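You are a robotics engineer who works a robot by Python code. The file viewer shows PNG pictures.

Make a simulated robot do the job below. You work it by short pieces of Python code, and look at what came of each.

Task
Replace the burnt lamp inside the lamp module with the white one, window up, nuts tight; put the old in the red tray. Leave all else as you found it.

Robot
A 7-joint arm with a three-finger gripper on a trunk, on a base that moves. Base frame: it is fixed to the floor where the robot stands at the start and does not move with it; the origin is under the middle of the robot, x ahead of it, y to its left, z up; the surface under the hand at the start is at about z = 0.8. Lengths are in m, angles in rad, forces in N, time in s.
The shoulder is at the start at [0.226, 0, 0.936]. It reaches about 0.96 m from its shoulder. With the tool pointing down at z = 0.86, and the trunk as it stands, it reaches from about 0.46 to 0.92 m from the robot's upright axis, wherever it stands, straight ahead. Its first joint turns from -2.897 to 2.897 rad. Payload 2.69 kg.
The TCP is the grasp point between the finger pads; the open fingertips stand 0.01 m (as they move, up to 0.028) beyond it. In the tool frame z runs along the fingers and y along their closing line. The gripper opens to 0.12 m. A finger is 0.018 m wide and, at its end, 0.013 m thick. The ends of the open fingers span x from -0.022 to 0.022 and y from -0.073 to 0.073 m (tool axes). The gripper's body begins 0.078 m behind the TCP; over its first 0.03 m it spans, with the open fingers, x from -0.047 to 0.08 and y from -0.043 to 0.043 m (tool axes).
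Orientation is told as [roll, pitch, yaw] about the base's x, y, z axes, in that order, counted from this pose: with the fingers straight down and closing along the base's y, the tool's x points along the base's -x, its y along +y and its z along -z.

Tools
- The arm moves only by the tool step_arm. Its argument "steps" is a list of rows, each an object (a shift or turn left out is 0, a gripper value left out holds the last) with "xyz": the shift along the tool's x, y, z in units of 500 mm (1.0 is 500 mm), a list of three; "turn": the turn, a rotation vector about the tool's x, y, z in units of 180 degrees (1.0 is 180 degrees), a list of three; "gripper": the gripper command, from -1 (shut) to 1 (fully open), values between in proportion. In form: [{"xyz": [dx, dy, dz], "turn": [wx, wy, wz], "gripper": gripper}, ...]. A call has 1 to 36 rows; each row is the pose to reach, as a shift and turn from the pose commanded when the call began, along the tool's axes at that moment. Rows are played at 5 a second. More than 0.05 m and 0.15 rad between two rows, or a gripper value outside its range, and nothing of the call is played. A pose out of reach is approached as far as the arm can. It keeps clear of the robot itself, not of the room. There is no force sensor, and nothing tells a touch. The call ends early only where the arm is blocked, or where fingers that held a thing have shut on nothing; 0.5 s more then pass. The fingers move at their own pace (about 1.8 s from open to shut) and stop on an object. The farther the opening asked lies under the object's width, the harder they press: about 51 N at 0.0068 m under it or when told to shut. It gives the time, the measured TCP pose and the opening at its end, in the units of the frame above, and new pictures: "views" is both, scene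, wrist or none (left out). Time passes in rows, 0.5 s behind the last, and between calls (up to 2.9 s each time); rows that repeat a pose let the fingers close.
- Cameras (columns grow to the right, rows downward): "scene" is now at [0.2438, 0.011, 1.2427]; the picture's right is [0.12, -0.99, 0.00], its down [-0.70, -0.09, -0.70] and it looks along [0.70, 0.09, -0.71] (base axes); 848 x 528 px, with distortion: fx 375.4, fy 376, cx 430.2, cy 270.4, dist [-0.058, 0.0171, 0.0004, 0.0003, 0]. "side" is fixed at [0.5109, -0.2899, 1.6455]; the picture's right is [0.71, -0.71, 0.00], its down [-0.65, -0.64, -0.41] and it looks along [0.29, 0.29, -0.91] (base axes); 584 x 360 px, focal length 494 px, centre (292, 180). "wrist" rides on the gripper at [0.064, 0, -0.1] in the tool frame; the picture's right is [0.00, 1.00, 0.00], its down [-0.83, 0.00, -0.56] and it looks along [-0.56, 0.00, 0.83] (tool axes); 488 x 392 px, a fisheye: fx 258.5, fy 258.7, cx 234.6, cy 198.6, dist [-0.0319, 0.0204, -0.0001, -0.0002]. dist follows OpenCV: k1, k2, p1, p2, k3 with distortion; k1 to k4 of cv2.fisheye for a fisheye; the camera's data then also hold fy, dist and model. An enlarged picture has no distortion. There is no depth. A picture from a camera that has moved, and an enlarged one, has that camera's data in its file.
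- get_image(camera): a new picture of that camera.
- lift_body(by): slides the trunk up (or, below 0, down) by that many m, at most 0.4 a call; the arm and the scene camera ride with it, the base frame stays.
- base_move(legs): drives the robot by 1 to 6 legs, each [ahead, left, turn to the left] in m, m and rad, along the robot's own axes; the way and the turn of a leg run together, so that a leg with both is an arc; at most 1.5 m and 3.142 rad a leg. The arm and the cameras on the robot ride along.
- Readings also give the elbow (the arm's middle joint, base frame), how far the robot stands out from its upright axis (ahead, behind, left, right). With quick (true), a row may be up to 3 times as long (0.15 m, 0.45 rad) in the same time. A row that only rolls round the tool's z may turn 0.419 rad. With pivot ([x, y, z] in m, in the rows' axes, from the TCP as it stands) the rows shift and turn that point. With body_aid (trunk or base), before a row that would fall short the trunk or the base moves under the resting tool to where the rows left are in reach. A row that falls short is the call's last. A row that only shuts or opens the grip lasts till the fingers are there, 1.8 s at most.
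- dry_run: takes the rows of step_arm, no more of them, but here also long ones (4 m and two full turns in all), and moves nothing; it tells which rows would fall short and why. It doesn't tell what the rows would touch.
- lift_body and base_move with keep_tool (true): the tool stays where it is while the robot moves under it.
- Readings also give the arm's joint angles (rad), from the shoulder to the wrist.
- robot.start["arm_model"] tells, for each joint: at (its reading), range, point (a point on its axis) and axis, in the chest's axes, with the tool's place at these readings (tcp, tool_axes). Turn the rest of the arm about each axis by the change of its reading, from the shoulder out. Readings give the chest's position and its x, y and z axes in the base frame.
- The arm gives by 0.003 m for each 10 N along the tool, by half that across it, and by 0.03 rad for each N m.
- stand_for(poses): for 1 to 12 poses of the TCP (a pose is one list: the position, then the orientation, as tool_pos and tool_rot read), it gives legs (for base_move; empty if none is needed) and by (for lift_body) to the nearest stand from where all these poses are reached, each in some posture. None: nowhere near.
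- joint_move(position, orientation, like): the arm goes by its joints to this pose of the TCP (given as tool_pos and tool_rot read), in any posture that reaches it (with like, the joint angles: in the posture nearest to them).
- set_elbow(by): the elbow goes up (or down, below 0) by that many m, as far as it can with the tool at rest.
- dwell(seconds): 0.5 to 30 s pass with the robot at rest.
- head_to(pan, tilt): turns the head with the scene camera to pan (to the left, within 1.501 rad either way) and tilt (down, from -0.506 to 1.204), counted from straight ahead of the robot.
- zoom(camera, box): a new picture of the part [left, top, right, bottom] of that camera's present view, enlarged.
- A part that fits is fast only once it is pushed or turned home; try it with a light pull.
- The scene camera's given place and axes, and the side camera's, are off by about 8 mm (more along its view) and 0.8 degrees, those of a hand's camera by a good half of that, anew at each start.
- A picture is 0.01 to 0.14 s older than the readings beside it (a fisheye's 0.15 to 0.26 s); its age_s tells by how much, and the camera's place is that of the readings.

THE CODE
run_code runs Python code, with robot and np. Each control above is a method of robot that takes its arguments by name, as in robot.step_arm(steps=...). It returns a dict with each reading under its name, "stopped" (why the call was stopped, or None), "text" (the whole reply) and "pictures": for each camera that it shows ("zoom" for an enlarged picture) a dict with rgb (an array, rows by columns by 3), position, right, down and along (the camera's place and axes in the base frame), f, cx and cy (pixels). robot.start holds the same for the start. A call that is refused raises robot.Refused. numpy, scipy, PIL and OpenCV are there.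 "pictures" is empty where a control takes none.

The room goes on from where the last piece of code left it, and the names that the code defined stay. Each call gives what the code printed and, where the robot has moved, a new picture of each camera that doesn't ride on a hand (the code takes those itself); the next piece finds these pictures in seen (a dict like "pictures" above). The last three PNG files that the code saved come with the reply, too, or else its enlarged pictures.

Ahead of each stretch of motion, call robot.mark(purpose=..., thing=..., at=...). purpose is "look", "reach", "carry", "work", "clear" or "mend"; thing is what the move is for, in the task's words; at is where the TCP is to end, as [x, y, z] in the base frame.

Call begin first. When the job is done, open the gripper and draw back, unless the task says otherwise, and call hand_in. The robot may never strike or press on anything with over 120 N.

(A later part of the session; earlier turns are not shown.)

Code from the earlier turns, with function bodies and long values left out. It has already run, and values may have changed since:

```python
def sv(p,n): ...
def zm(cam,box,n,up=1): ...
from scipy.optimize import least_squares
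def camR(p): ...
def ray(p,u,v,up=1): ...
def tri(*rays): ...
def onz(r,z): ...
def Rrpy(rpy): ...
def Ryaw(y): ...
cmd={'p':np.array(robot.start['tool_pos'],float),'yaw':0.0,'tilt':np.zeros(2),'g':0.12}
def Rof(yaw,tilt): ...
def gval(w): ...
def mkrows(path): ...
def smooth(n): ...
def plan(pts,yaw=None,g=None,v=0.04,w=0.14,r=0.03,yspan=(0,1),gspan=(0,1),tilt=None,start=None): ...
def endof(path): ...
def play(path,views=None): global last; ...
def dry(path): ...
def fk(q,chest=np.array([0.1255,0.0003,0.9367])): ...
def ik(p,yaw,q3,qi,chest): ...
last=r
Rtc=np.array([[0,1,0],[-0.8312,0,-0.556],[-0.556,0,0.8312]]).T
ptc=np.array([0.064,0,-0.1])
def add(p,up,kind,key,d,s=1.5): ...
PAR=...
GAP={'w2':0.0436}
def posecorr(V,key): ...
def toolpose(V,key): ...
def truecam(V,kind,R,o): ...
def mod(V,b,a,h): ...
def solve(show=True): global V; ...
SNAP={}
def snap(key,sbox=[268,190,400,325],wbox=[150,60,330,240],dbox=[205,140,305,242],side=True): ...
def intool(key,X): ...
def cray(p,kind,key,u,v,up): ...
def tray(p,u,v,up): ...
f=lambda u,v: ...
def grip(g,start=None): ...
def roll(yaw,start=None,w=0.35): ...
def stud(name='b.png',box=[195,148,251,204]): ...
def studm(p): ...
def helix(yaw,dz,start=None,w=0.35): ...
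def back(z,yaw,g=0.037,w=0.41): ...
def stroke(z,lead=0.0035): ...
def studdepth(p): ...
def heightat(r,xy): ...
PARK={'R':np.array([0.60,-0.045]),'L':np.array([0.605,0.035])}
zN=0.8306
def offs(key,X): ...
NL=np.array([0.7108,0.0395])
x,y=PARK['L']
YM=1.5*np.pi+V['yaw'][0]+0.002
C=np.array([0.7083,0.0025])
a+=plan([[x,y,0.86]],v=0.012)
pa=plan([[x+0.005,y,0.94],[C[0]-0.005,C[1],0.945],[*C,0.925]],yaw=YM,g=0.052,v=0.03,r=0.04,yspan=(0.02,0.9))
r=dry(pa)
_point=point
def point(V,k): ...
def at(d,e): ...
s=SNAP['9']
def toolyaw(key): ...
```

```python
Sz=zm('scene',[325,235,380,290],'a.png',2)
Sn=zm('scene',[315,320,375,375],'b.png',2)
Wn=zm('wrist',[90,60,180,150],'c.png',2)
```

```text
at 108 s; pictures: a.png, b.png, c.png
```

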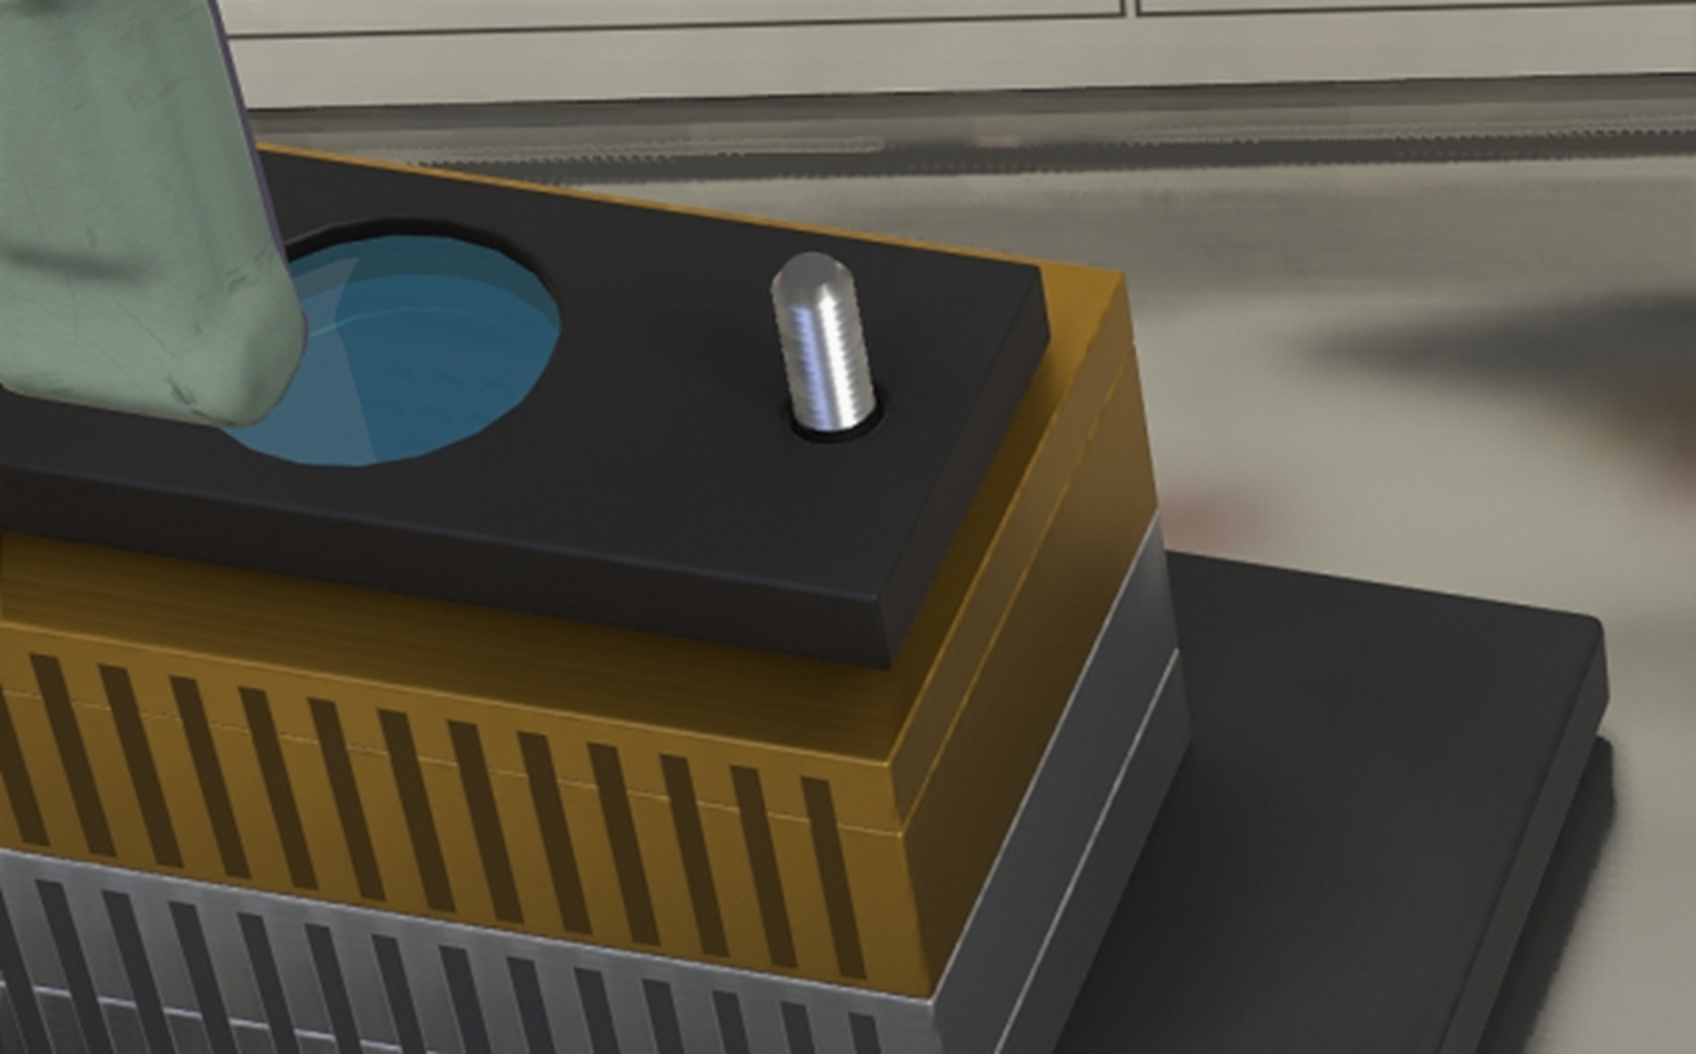

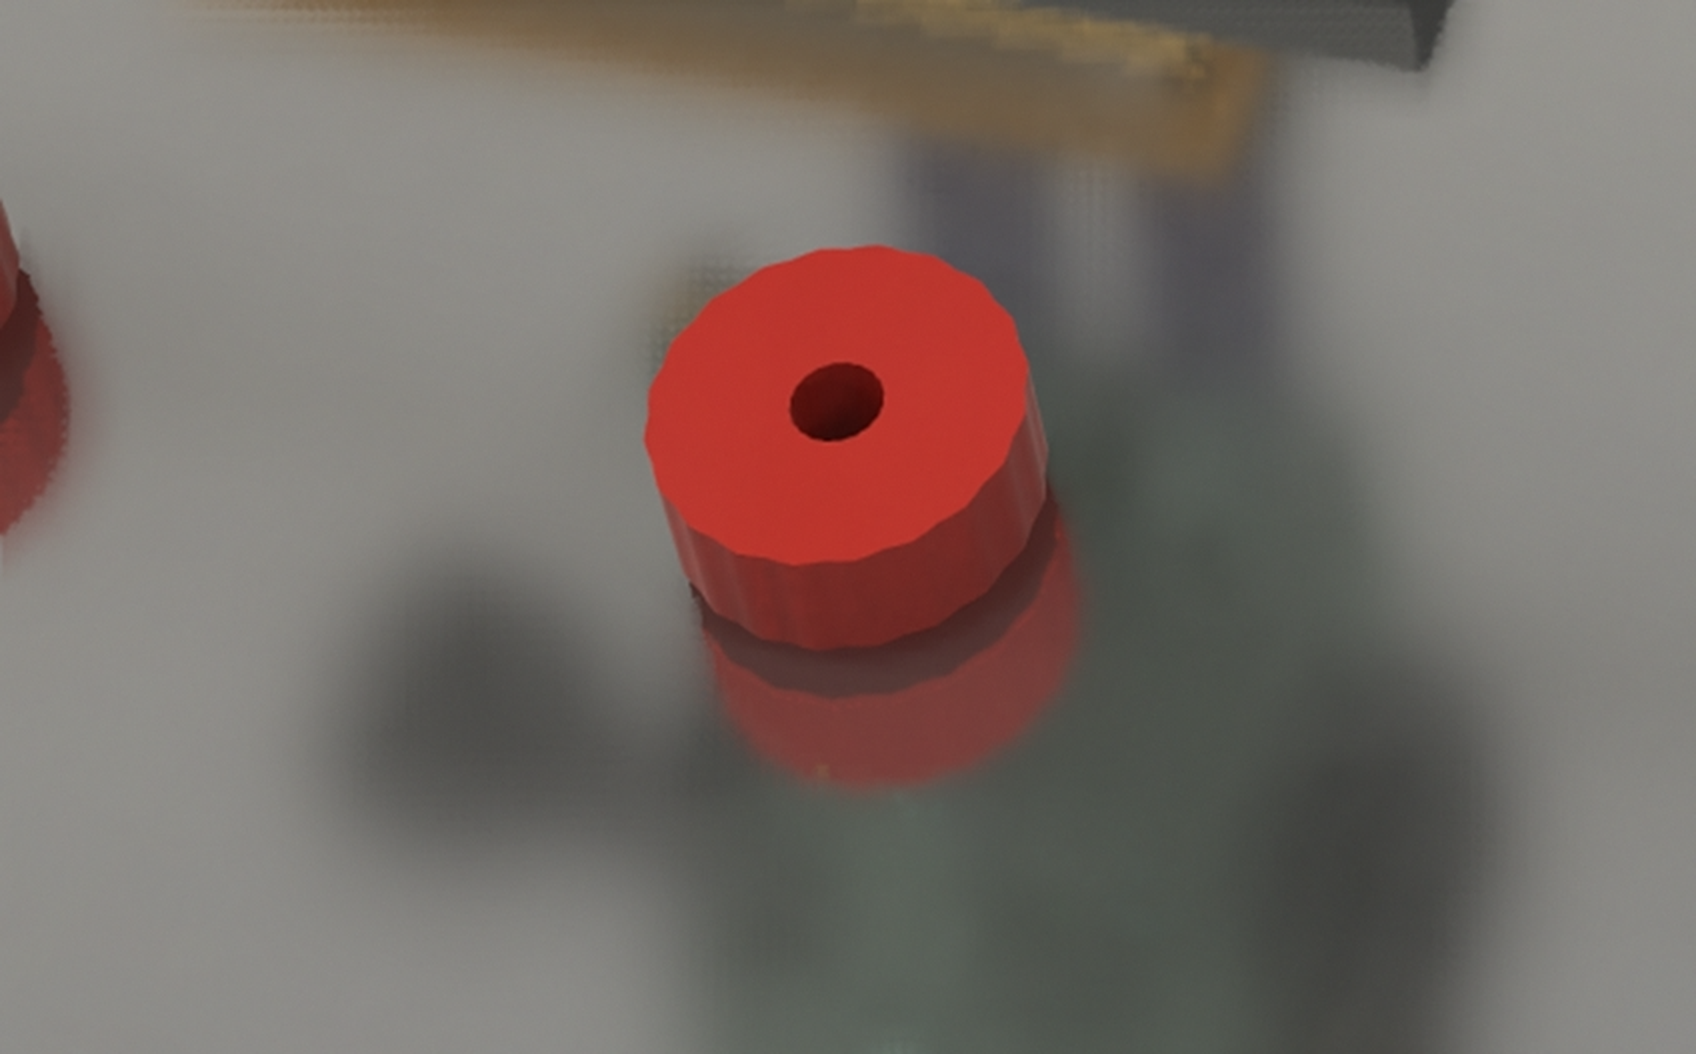

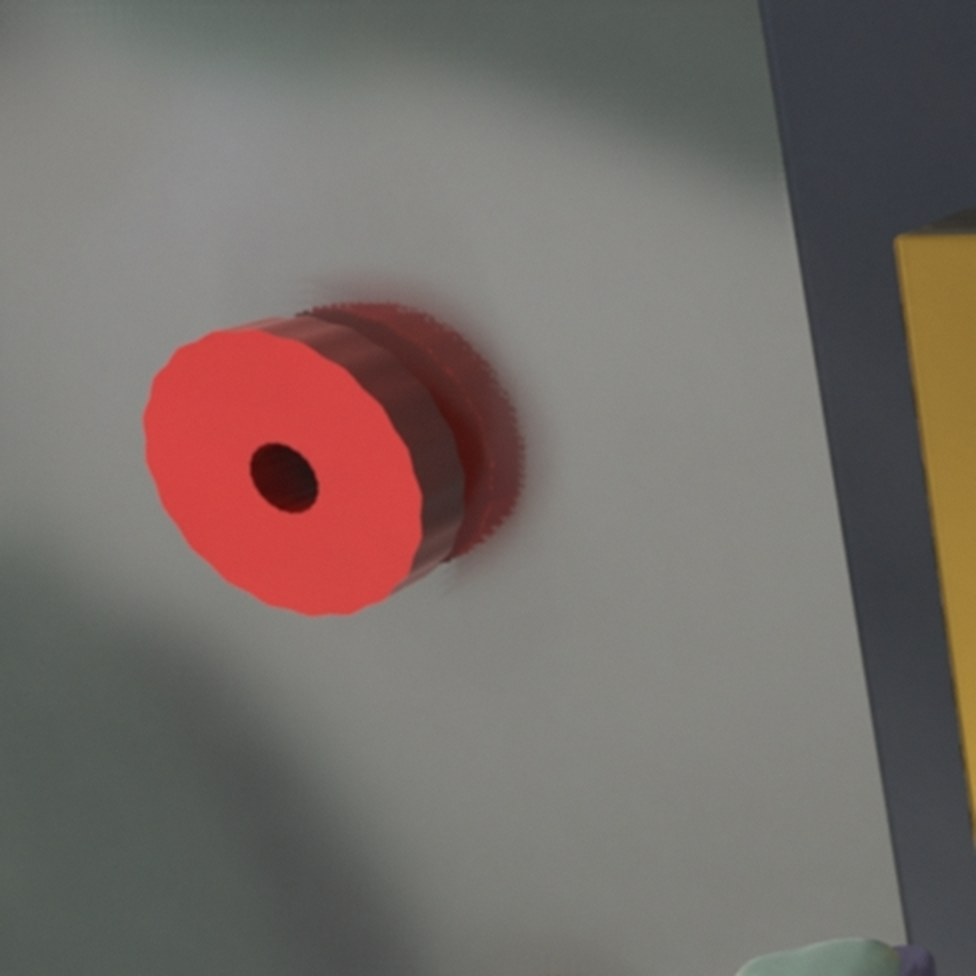

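```python
cr=lambda p,u,v:cray(p,'scene','s9',u,v,2)
T=heightat(cr(Sz,809,270),point(V,'studR@1')); B=heightat(cr(Sz,833,408),T); print('stud tip',T,'above plate',T[2]-B[2])
G=onz(cr(Sz,890,669),V['c'][2]+0.063); Pt=heightat(cr(Sz,878,596),G); print('plate thick',Pt[2]-G[2],Pt)
print('hole dia',np.linalg.norm(onz(cr(Sz,783,415),B[2])-onz(cr(Sz,885,400),B[2])),'stud dia',np.linalg.norm(onz(cr(Sz,791,412),B[2])-onz(cr(Sz,876,400),B[2])))
T=onz(cr(Sn,860,559),V['pkR'][2])
for uv in ((874,646),(882,694),(897,789)): print(T[2]-heightat(cr(Sn,*uv),T)[2])
```

```text
stud tip [ 0.7045 -0.0344  0.8873] above plate 0.014027462022184856
plate thick 0.007627219255197604 [ 0.6856 -0.043   0.8729]
hole dia 0.007678012941202724 stud dia 0.006395110371135219
0.010889277428573263
0.017047893113338097
0.029509119570121478
at 108 s; pictures: none, as the robot has not moved
```

```python
C=np.array([0.7069,0.0029]); YM=4.642
robot.mark(purpose='reach',thing='window plate',at=[*C,0.895])
play(plan([[*C,0.912],[*C,0.8950]],yaw=YM,v=0.009,r=0.004,yspan=(0,0.4)))
```

```text
t 109.7 cmd [0.7069 0.0029 0.895 ] 4.642 pos [0.7076, 0.0019, 0.8937] rot [-0.005, 0.002, -1.643] gap 0.0518 
   q [-1.443, 1.829, 1.257, 1.848, 1.227, 1.792, -1.984] elbow [0.3832, 0.1355, 1.0401] chest [0.2052, -0.2029, 0.9372]
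at 110 s; pictures: scene, side
```

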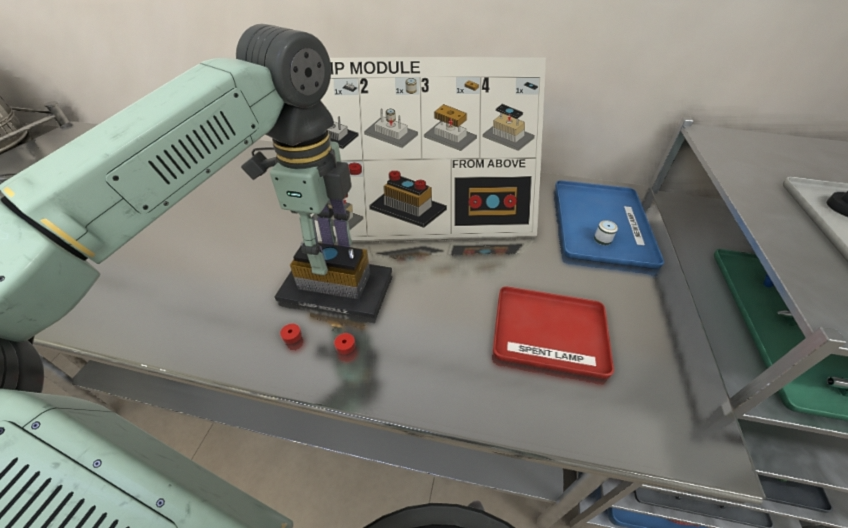

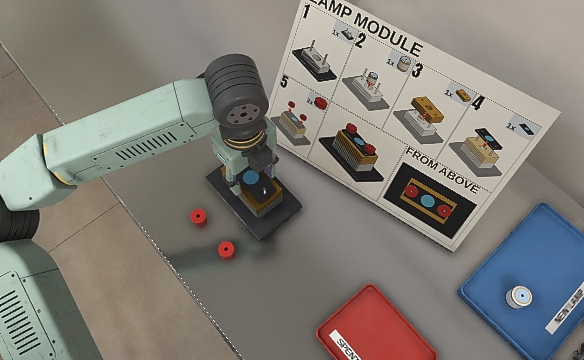

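```python
s=snap('10',sbox=[280,215,380,300],wbox=[110,20,350,260],side=False)
```

```text
at 110 s; pictures: a.png, c.png
```

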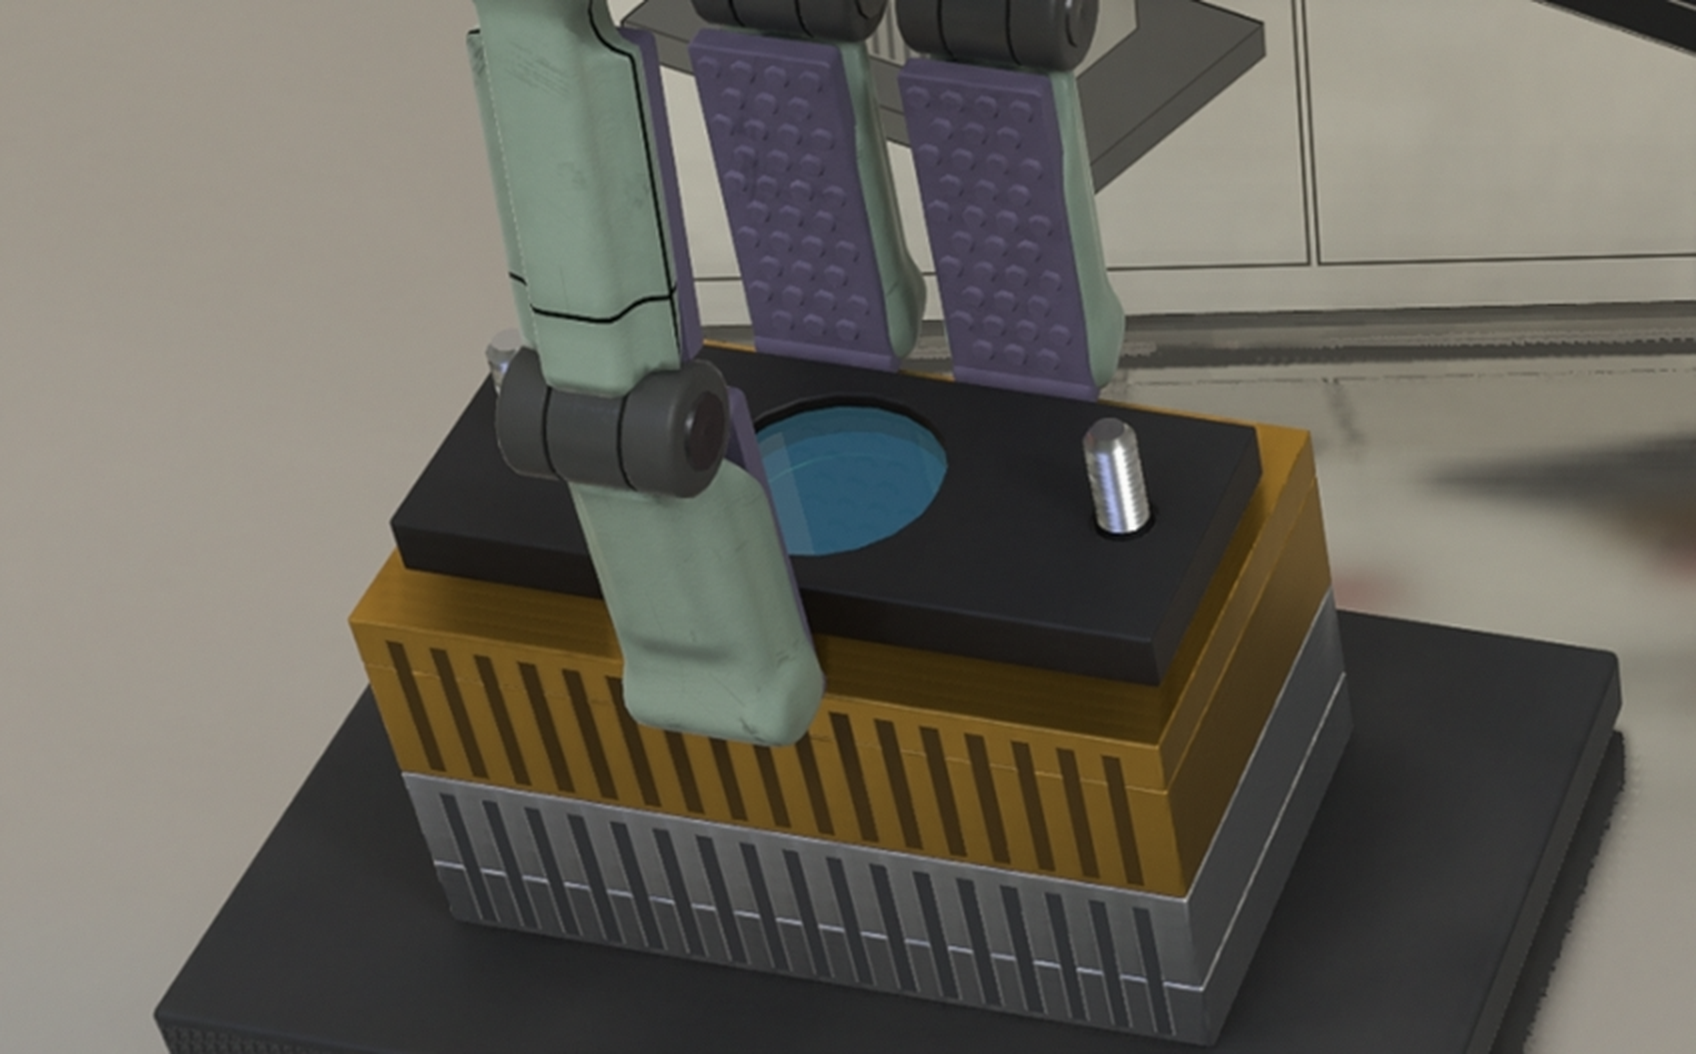

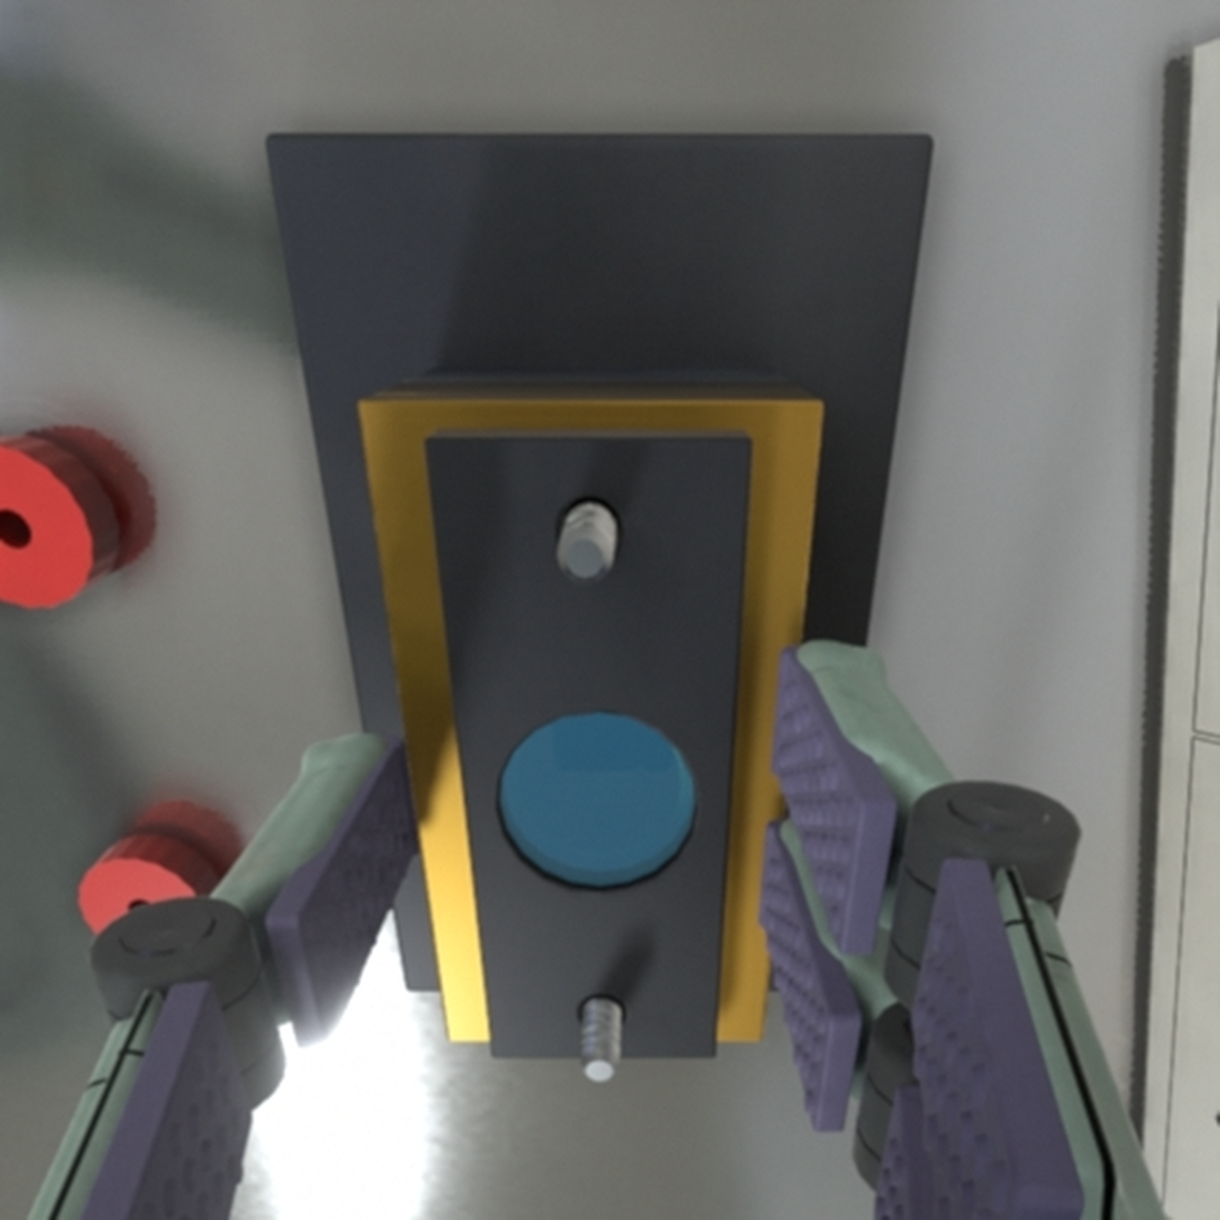

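```python
def mpt(k):
    U=dict(V); U['c']=np.zeros(3); U['yaw']=np.zeros(1); return point(U,k)
def pnp(p,up,d,pts=None,tilt_s=0.01,ref=(0,0,0.063)):
    # tool pose in the module's frame from a wrist picture
    Rc,oc=truecam(V,'wrist',Rtc,ptc); ym=V['yaw'][0]+V['m1'][2]
    X=np.array([(pts[k] if pts and k in pts else mpt(k)) for k in d]); uv=np.array(list(d.values()),float)
    def f(x):
        Rt=Rof(x[3],x[4:]); q=((X-x[:3])@Rt-oc)@Rc
        pr=np.c_[q[:,0]/q[:,2]*p['f']+p['cx'],q[:,1]/q[:,2]*p['f']+p['cy']]*up-0.5
        return np.r_[((pr-uv)/1.2).ravel(),x[4:]/tilt_s]
    s=least_squares(f,np.r_[0,0,X[:,2].max()+0.03,cmd['yaw']-ym,0,0],x_scale=[.001]*3+[.01]*3); x=s.x
    Rt=Rof(x[3],x[4:]); e=Rt.T@(np.array(ref)-x[:3])
    print('tool in module',x[:3],'yaw err',round(x[3]-1.5*np.pi,4),'tilt',x[4:],'ref in tool',e,'rms',np.sqrt((s.fun[:-2]**2).mean()).round(2)); return x,e
x,e=pnp(SNAP['10']['w'],2.5,dict(baseFL=(266,134),baseBL=(934,135),baseFR=(407,991),goldFL=(359,402),goldBL=(824,401),goldBR=(762,1041),goldFR=(450,1041),studL=(585,557),studR=(599,1070)))
```

```text
tool in module [-0.0012 -0.0007  0.0927] yaw err 0.0019 tilt [-0.0012  0.0016] ref in tool [0.0007 0.0012 0.0297] rms 0.6
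at 110 s; pictures: none, as the robot has not moved
```

```python
C=np.array([0.7077,0.0031])
a=[(np.array([*C,0.8948]),YM,0.044,cmd['tilt'])]; a+=grip(0.031,endof(a)); play(a)
s=snap('11',sbox=[280,215,380,300],wbox=[110,20,350,260],side=False)
if last['finger_gap']>0.034:
    robot.mark(purpose='carry',thing='window plate',at=[0.60,-0.155,0.832])
    play(plan([[*C,0.928]],v=0.007))
```

```text
t 111.4 cmd [0.7077 0.0031 0.8948] 4.642 pos [0.7072, 0.0014, 0.8944] rot [0.0, 0.0, -1.641] gap 0.038 
   q [-1.445, 1.831, 1.255, 1.848, 1.227, 1.791, -1.986] elbow [0.3832, 0.1355, 1.0401] chest [0.2051, -0.2028, 0.9371]
t 113.3 cmd [0.7077 0.0031 0.928 ] 4.642 pos [0.7074, 0.0021, 0.9278] rot [0.002, 0.0, -1.641] gap 0.038 
   q [-1.431, 1.876, 1.215, 1.792, 1.182, 1.831, -1.97] elbow [0.3872, 0.1298, 1.0582] chest [0.2052, -0.2028, 0.9371]
at 113 s; pictures: scene, side, a.png, c.png
```

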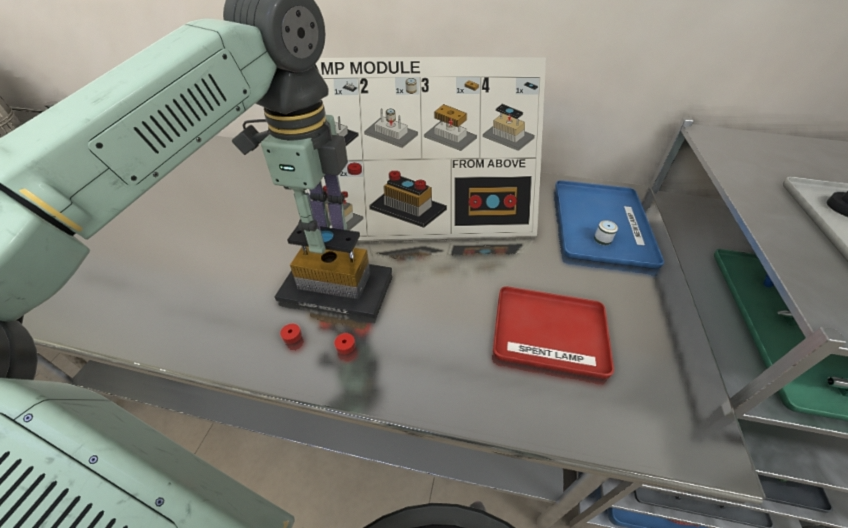

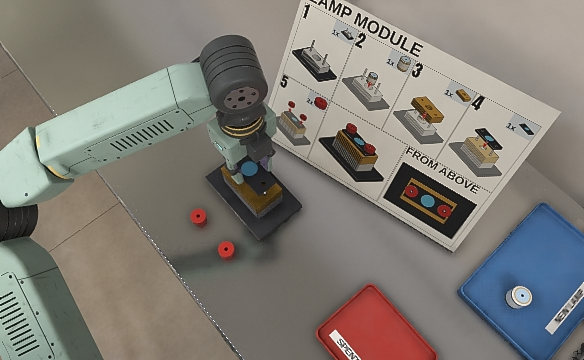

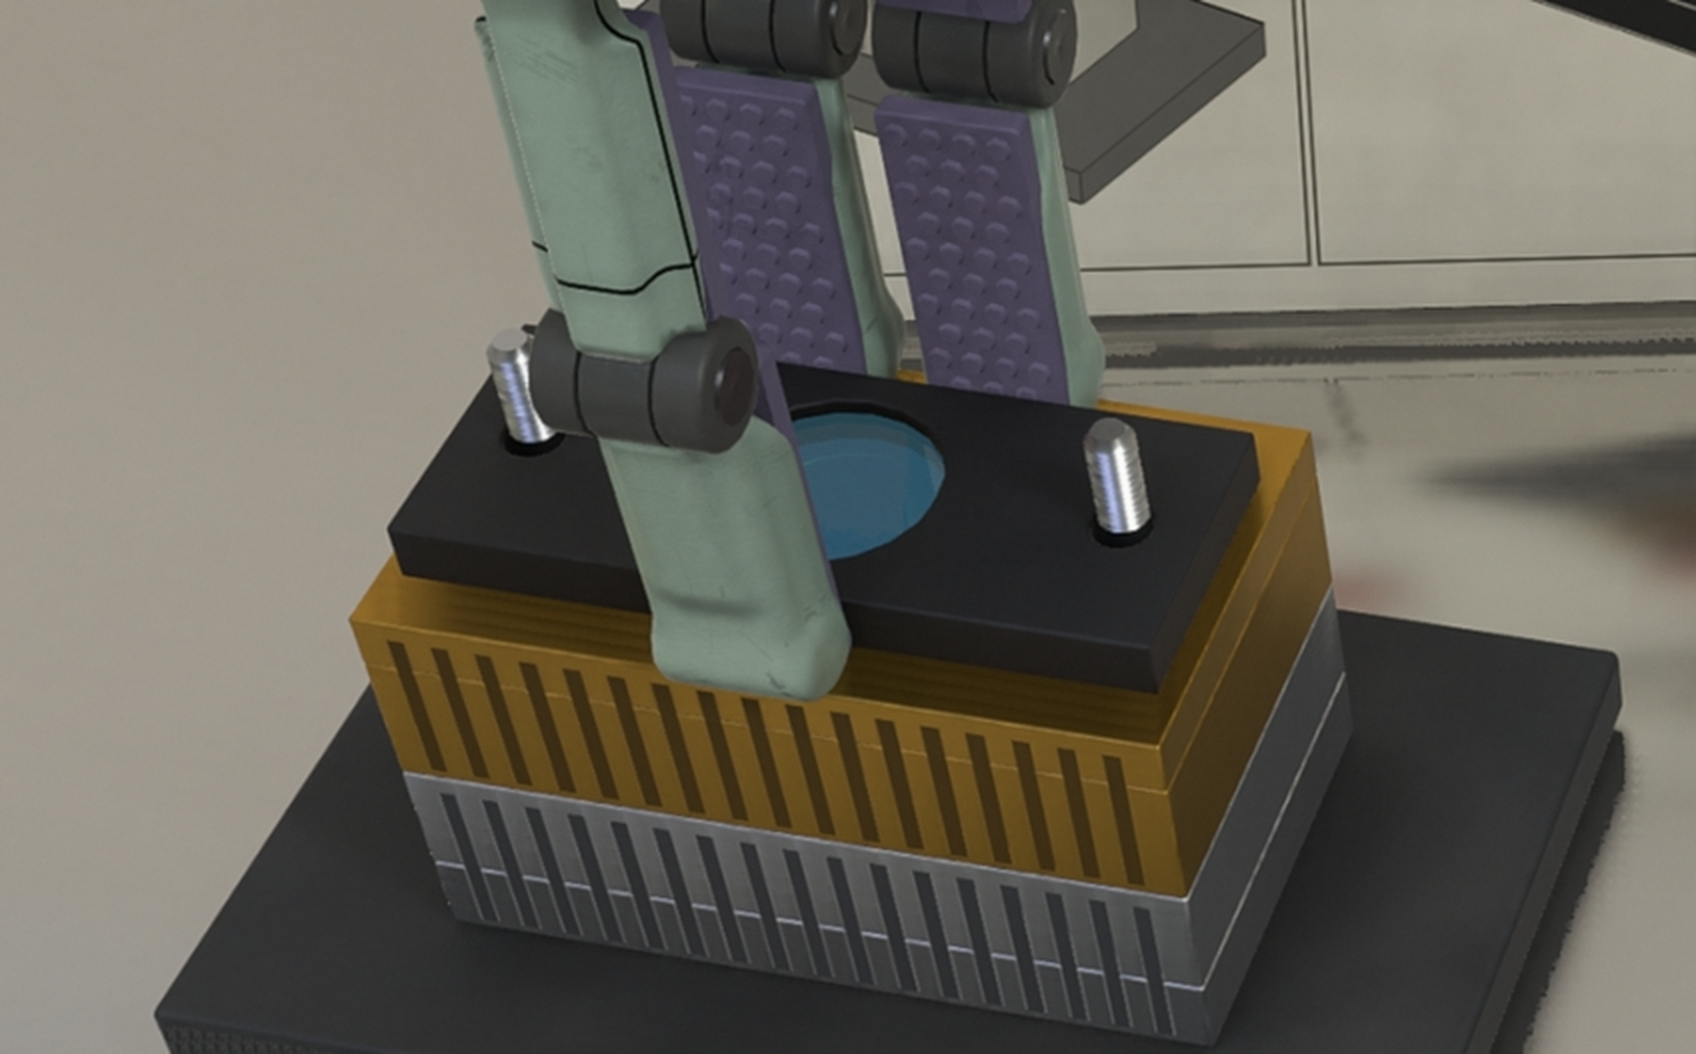

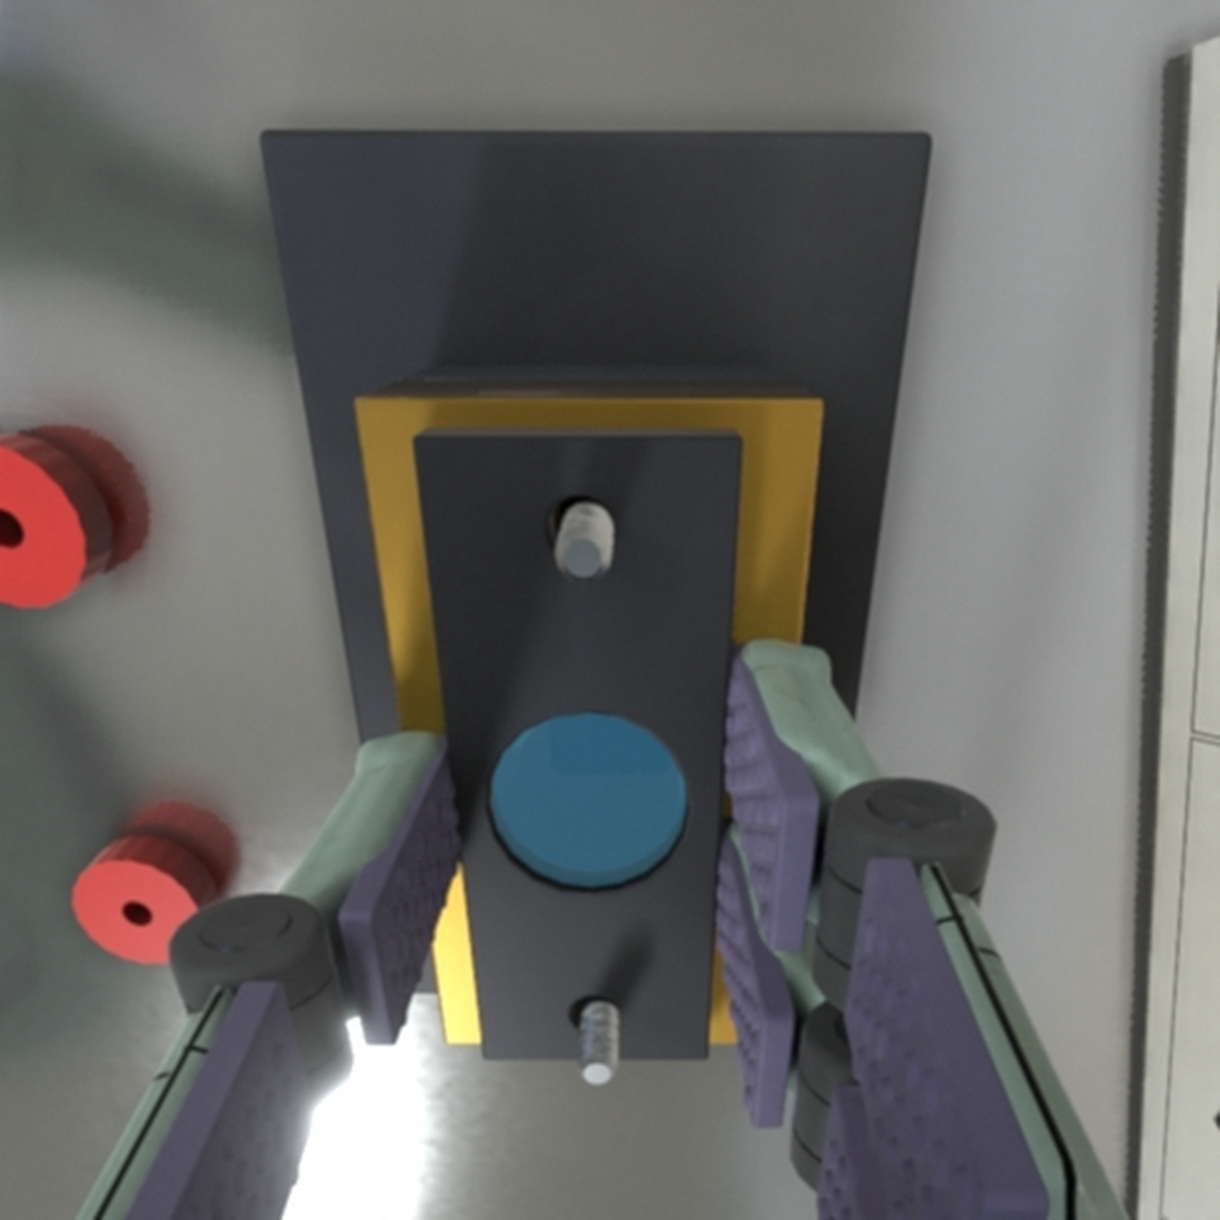

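```python
s=snap('12',sbox=[275,200,385,300],wbox=[110,20,350,260],side=False)
```

```text
at 113 s; pictures: a.png, c.png
```

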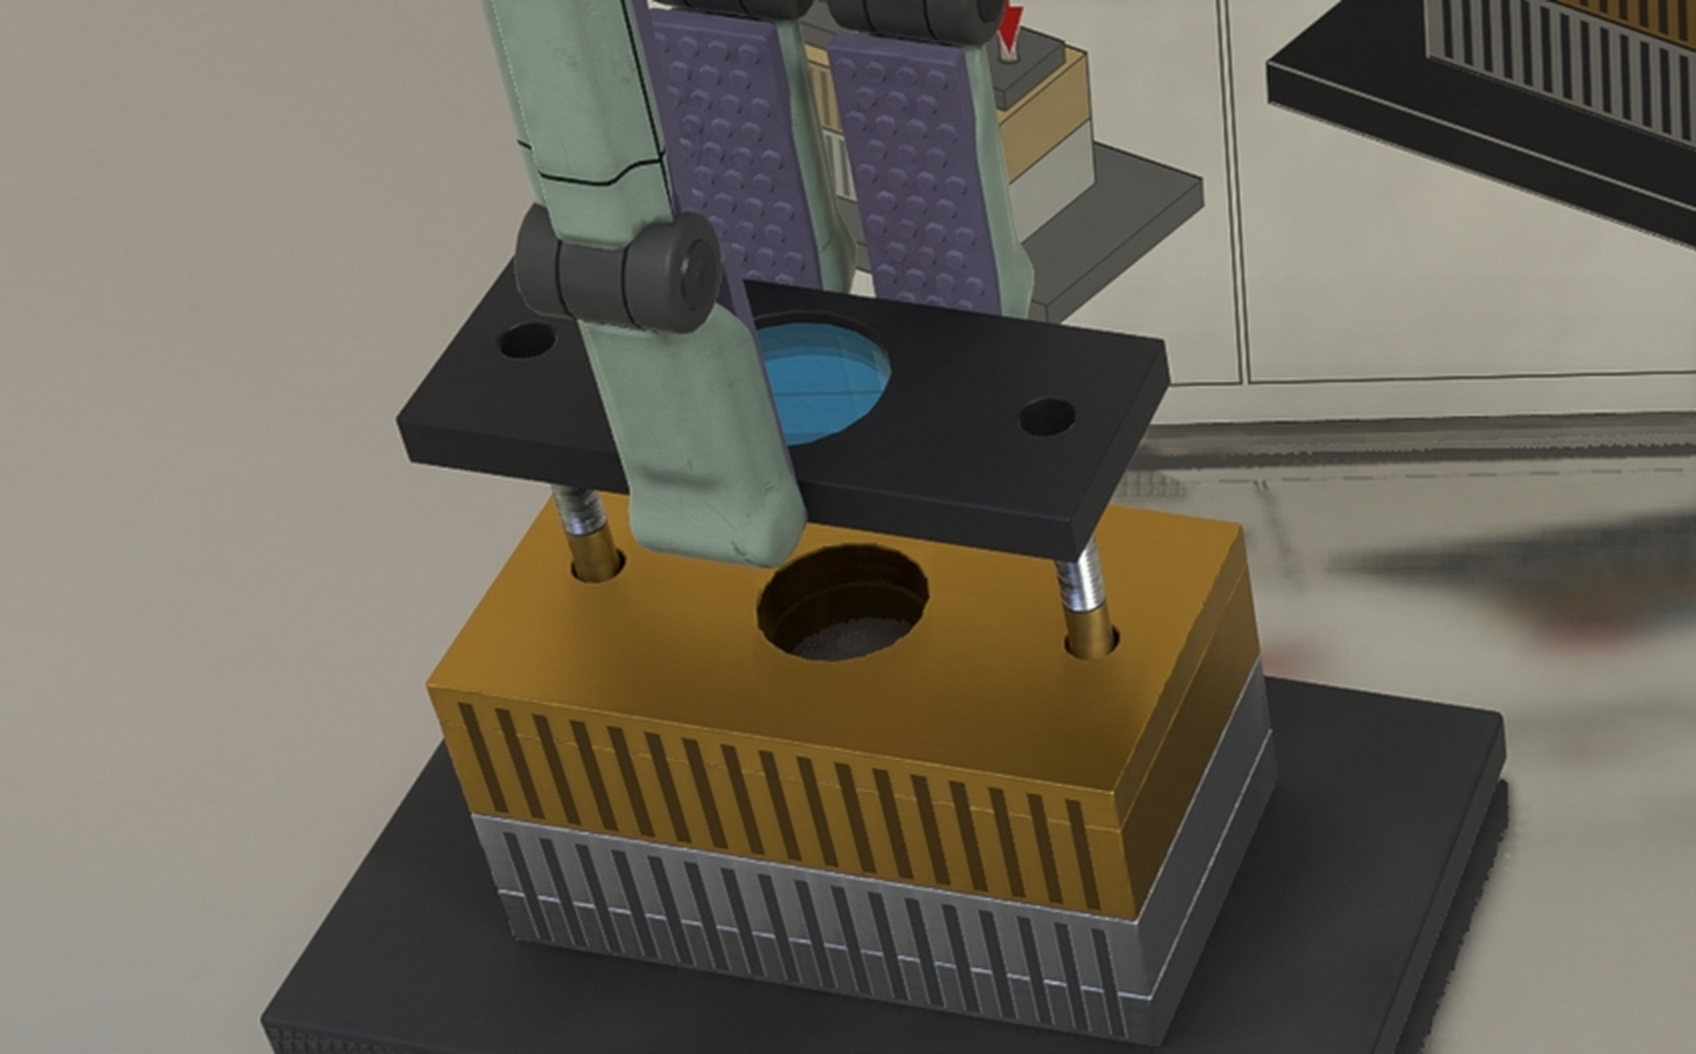

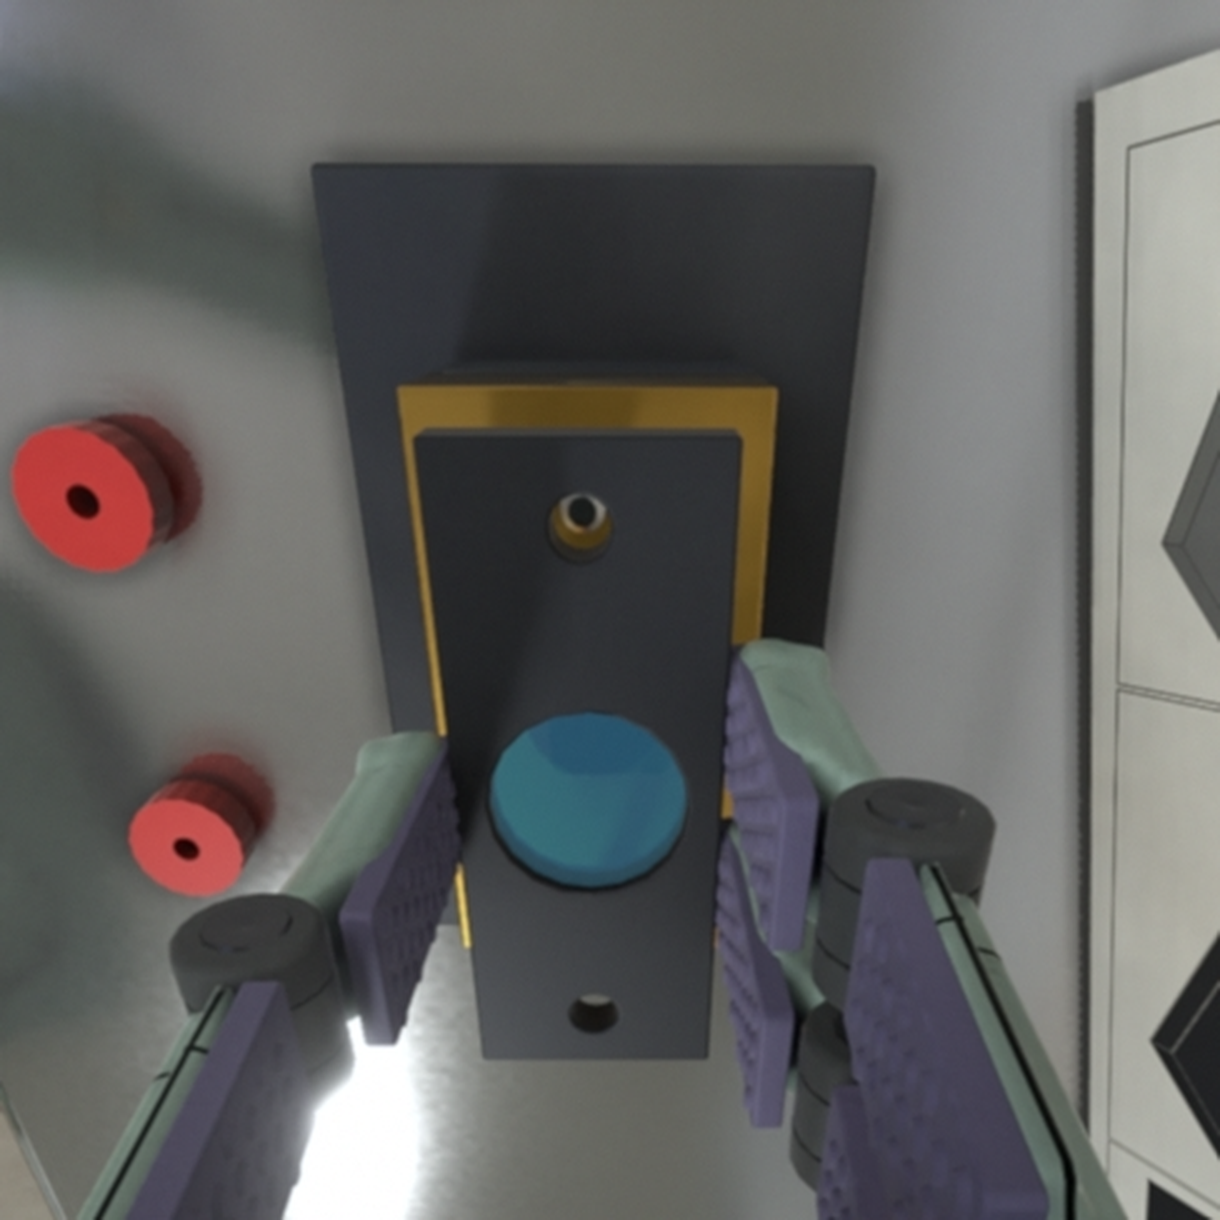

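```python
x,e=pnp(SNAP['12']['w'],2.5,dict(baseFL=(312,163),baseBL=(876,167),goldFL=(398,386),goldBL=(778,388),goldFR=(463,947),studL=(582,511)))
PARK['P']=np.array([0.60,-0.155]); PARK['G']=np.array([0.705,-0.163]); x,y=PARK['P']; zP=0.8305
pa=plan([[*C,0.94],[0.655,-0.085,0.938],[x,y,0.885],[x,y,zP+0.01]],v=0.032,r=0.03)
pa+=plan([[x,y,zP]],v=0.004,start=endof(pa))
r=dry(pa); assert 'every row' in r['text']
robot.mark(purpose='carry',thing='window plate',at=[x,y,zP]); play(pa)
robot.mark(purpose='clear',thing='window plate',at=[x,y,0.855])
a=grip(0.052); play(a); SNAP['Pdown']=dict(w=zm('wrist',[110,20,350,260],'b.png',2.5))
pa=plan([[x,y,0.885],[0.655,-0.085,0.938],[*C,0.94],[*C,0.905]],g=0.072,v=0.032,r=0.025,gspan=(0.15,1))
r=dry(pa); assert 'every row' in r['text']
robot.mark(purpose='reach',thing='gold block of the lamp module',at=[*C,0.872]); play(pa)
```

```text
tool in module [0.0005 0.0002 0.1235] yaw err 0.0061 tilt [ 0.0021 -0.0034] ref in tool [-0.0003 -0.0007  0.0605] rms 0.69
every row is in reach
t 116.7 cmd [ 0.6    -0.155   0.8305] 4.642 pos [0.5978, -0.1543, 0.8304] rot [0.002, 0.0, -1.641] gap 0.038 
   q [-1.457, 1.871, 1.23, 2.407, 1.122, 1.564, -2.503] elbow [0.3755, 0.1316, 1.0523] chest [0.2046, -0.2023, 0.9362]
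t 117.5 cmd [ 0.6    -0.155   0.8305] 4.642 pos [0.5978, -0.1542, 0.8304] rot [0.002, 0.0, -1.641] gap 0.0519 
   q [-1.457, 1.871, 1.232, 2.407, 1.122, 1.564, -2.503] elbow [0.3755, 0.1316, 1.0523] chest [0.2046, -0.2023, 0.9362]
every row is in reach
t 120.2 cmd [0.7077 0.0031 0.905 ] 4.642 pos [0.7059, 0.0015, 0.9036] rot [0.0, 0.0, -1.641] gap 0.0719 
   q [-1.442, 1.841, 1.243, 1.836, 1.213, 1.801, -1.983] elbow [0.3816, 0.1326, 1.0459] chest [0.2047, -0.2038, 0.9358]
at 120 s; pictures: scene, side, b.png
```

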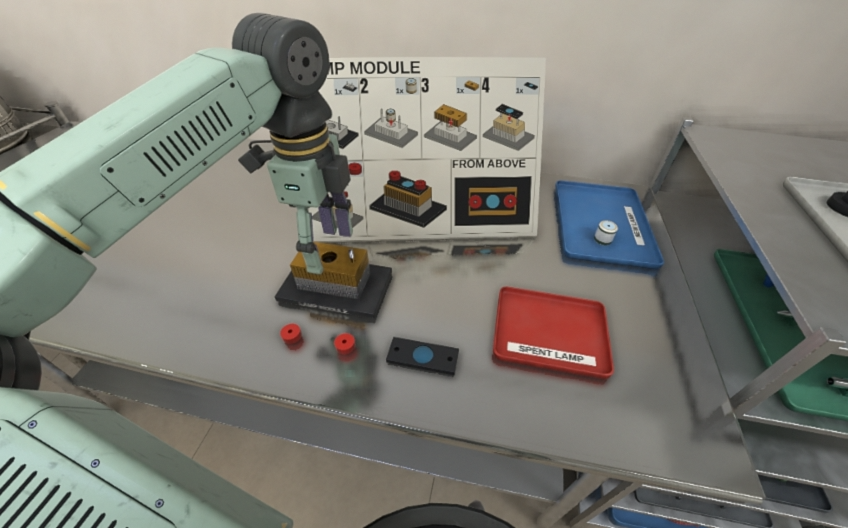

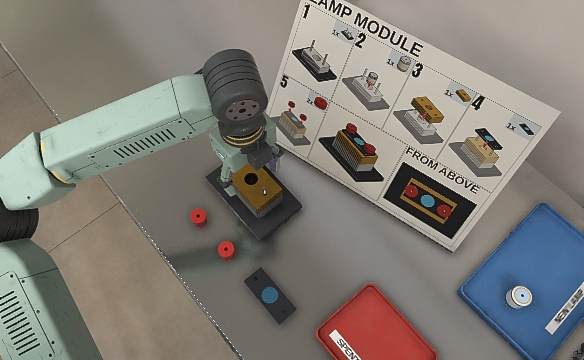

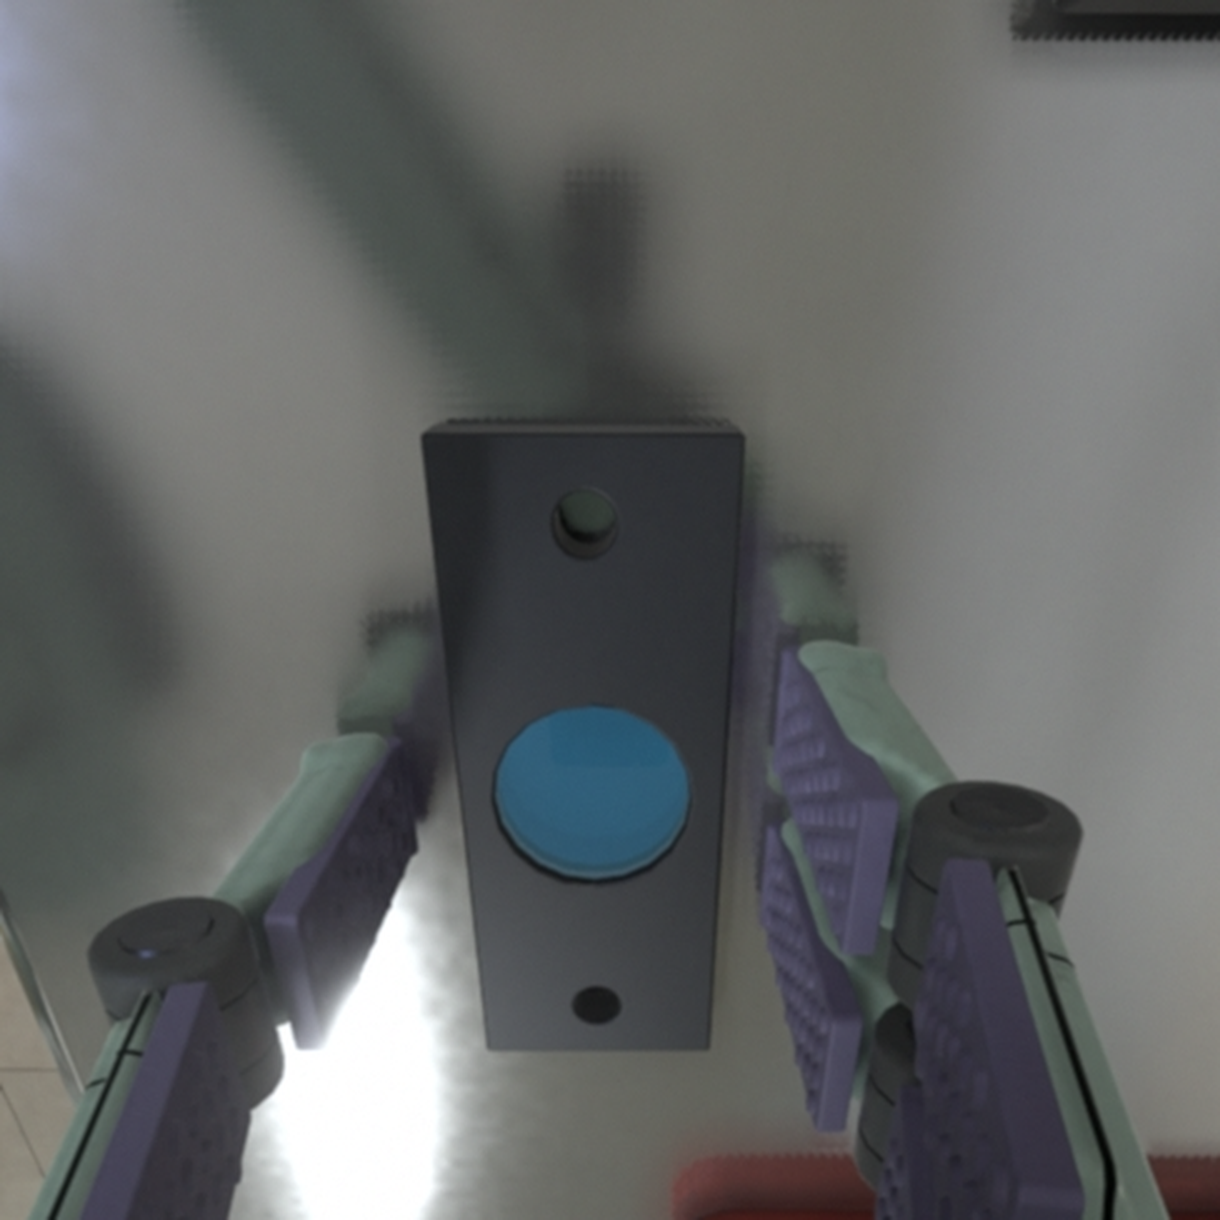

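```python
s=snap('13',sbox=[275,200,385,300],wbox=[110,20,350,260],side=False)
```

```text
at 120 s; pictures: a.png, c.png
```

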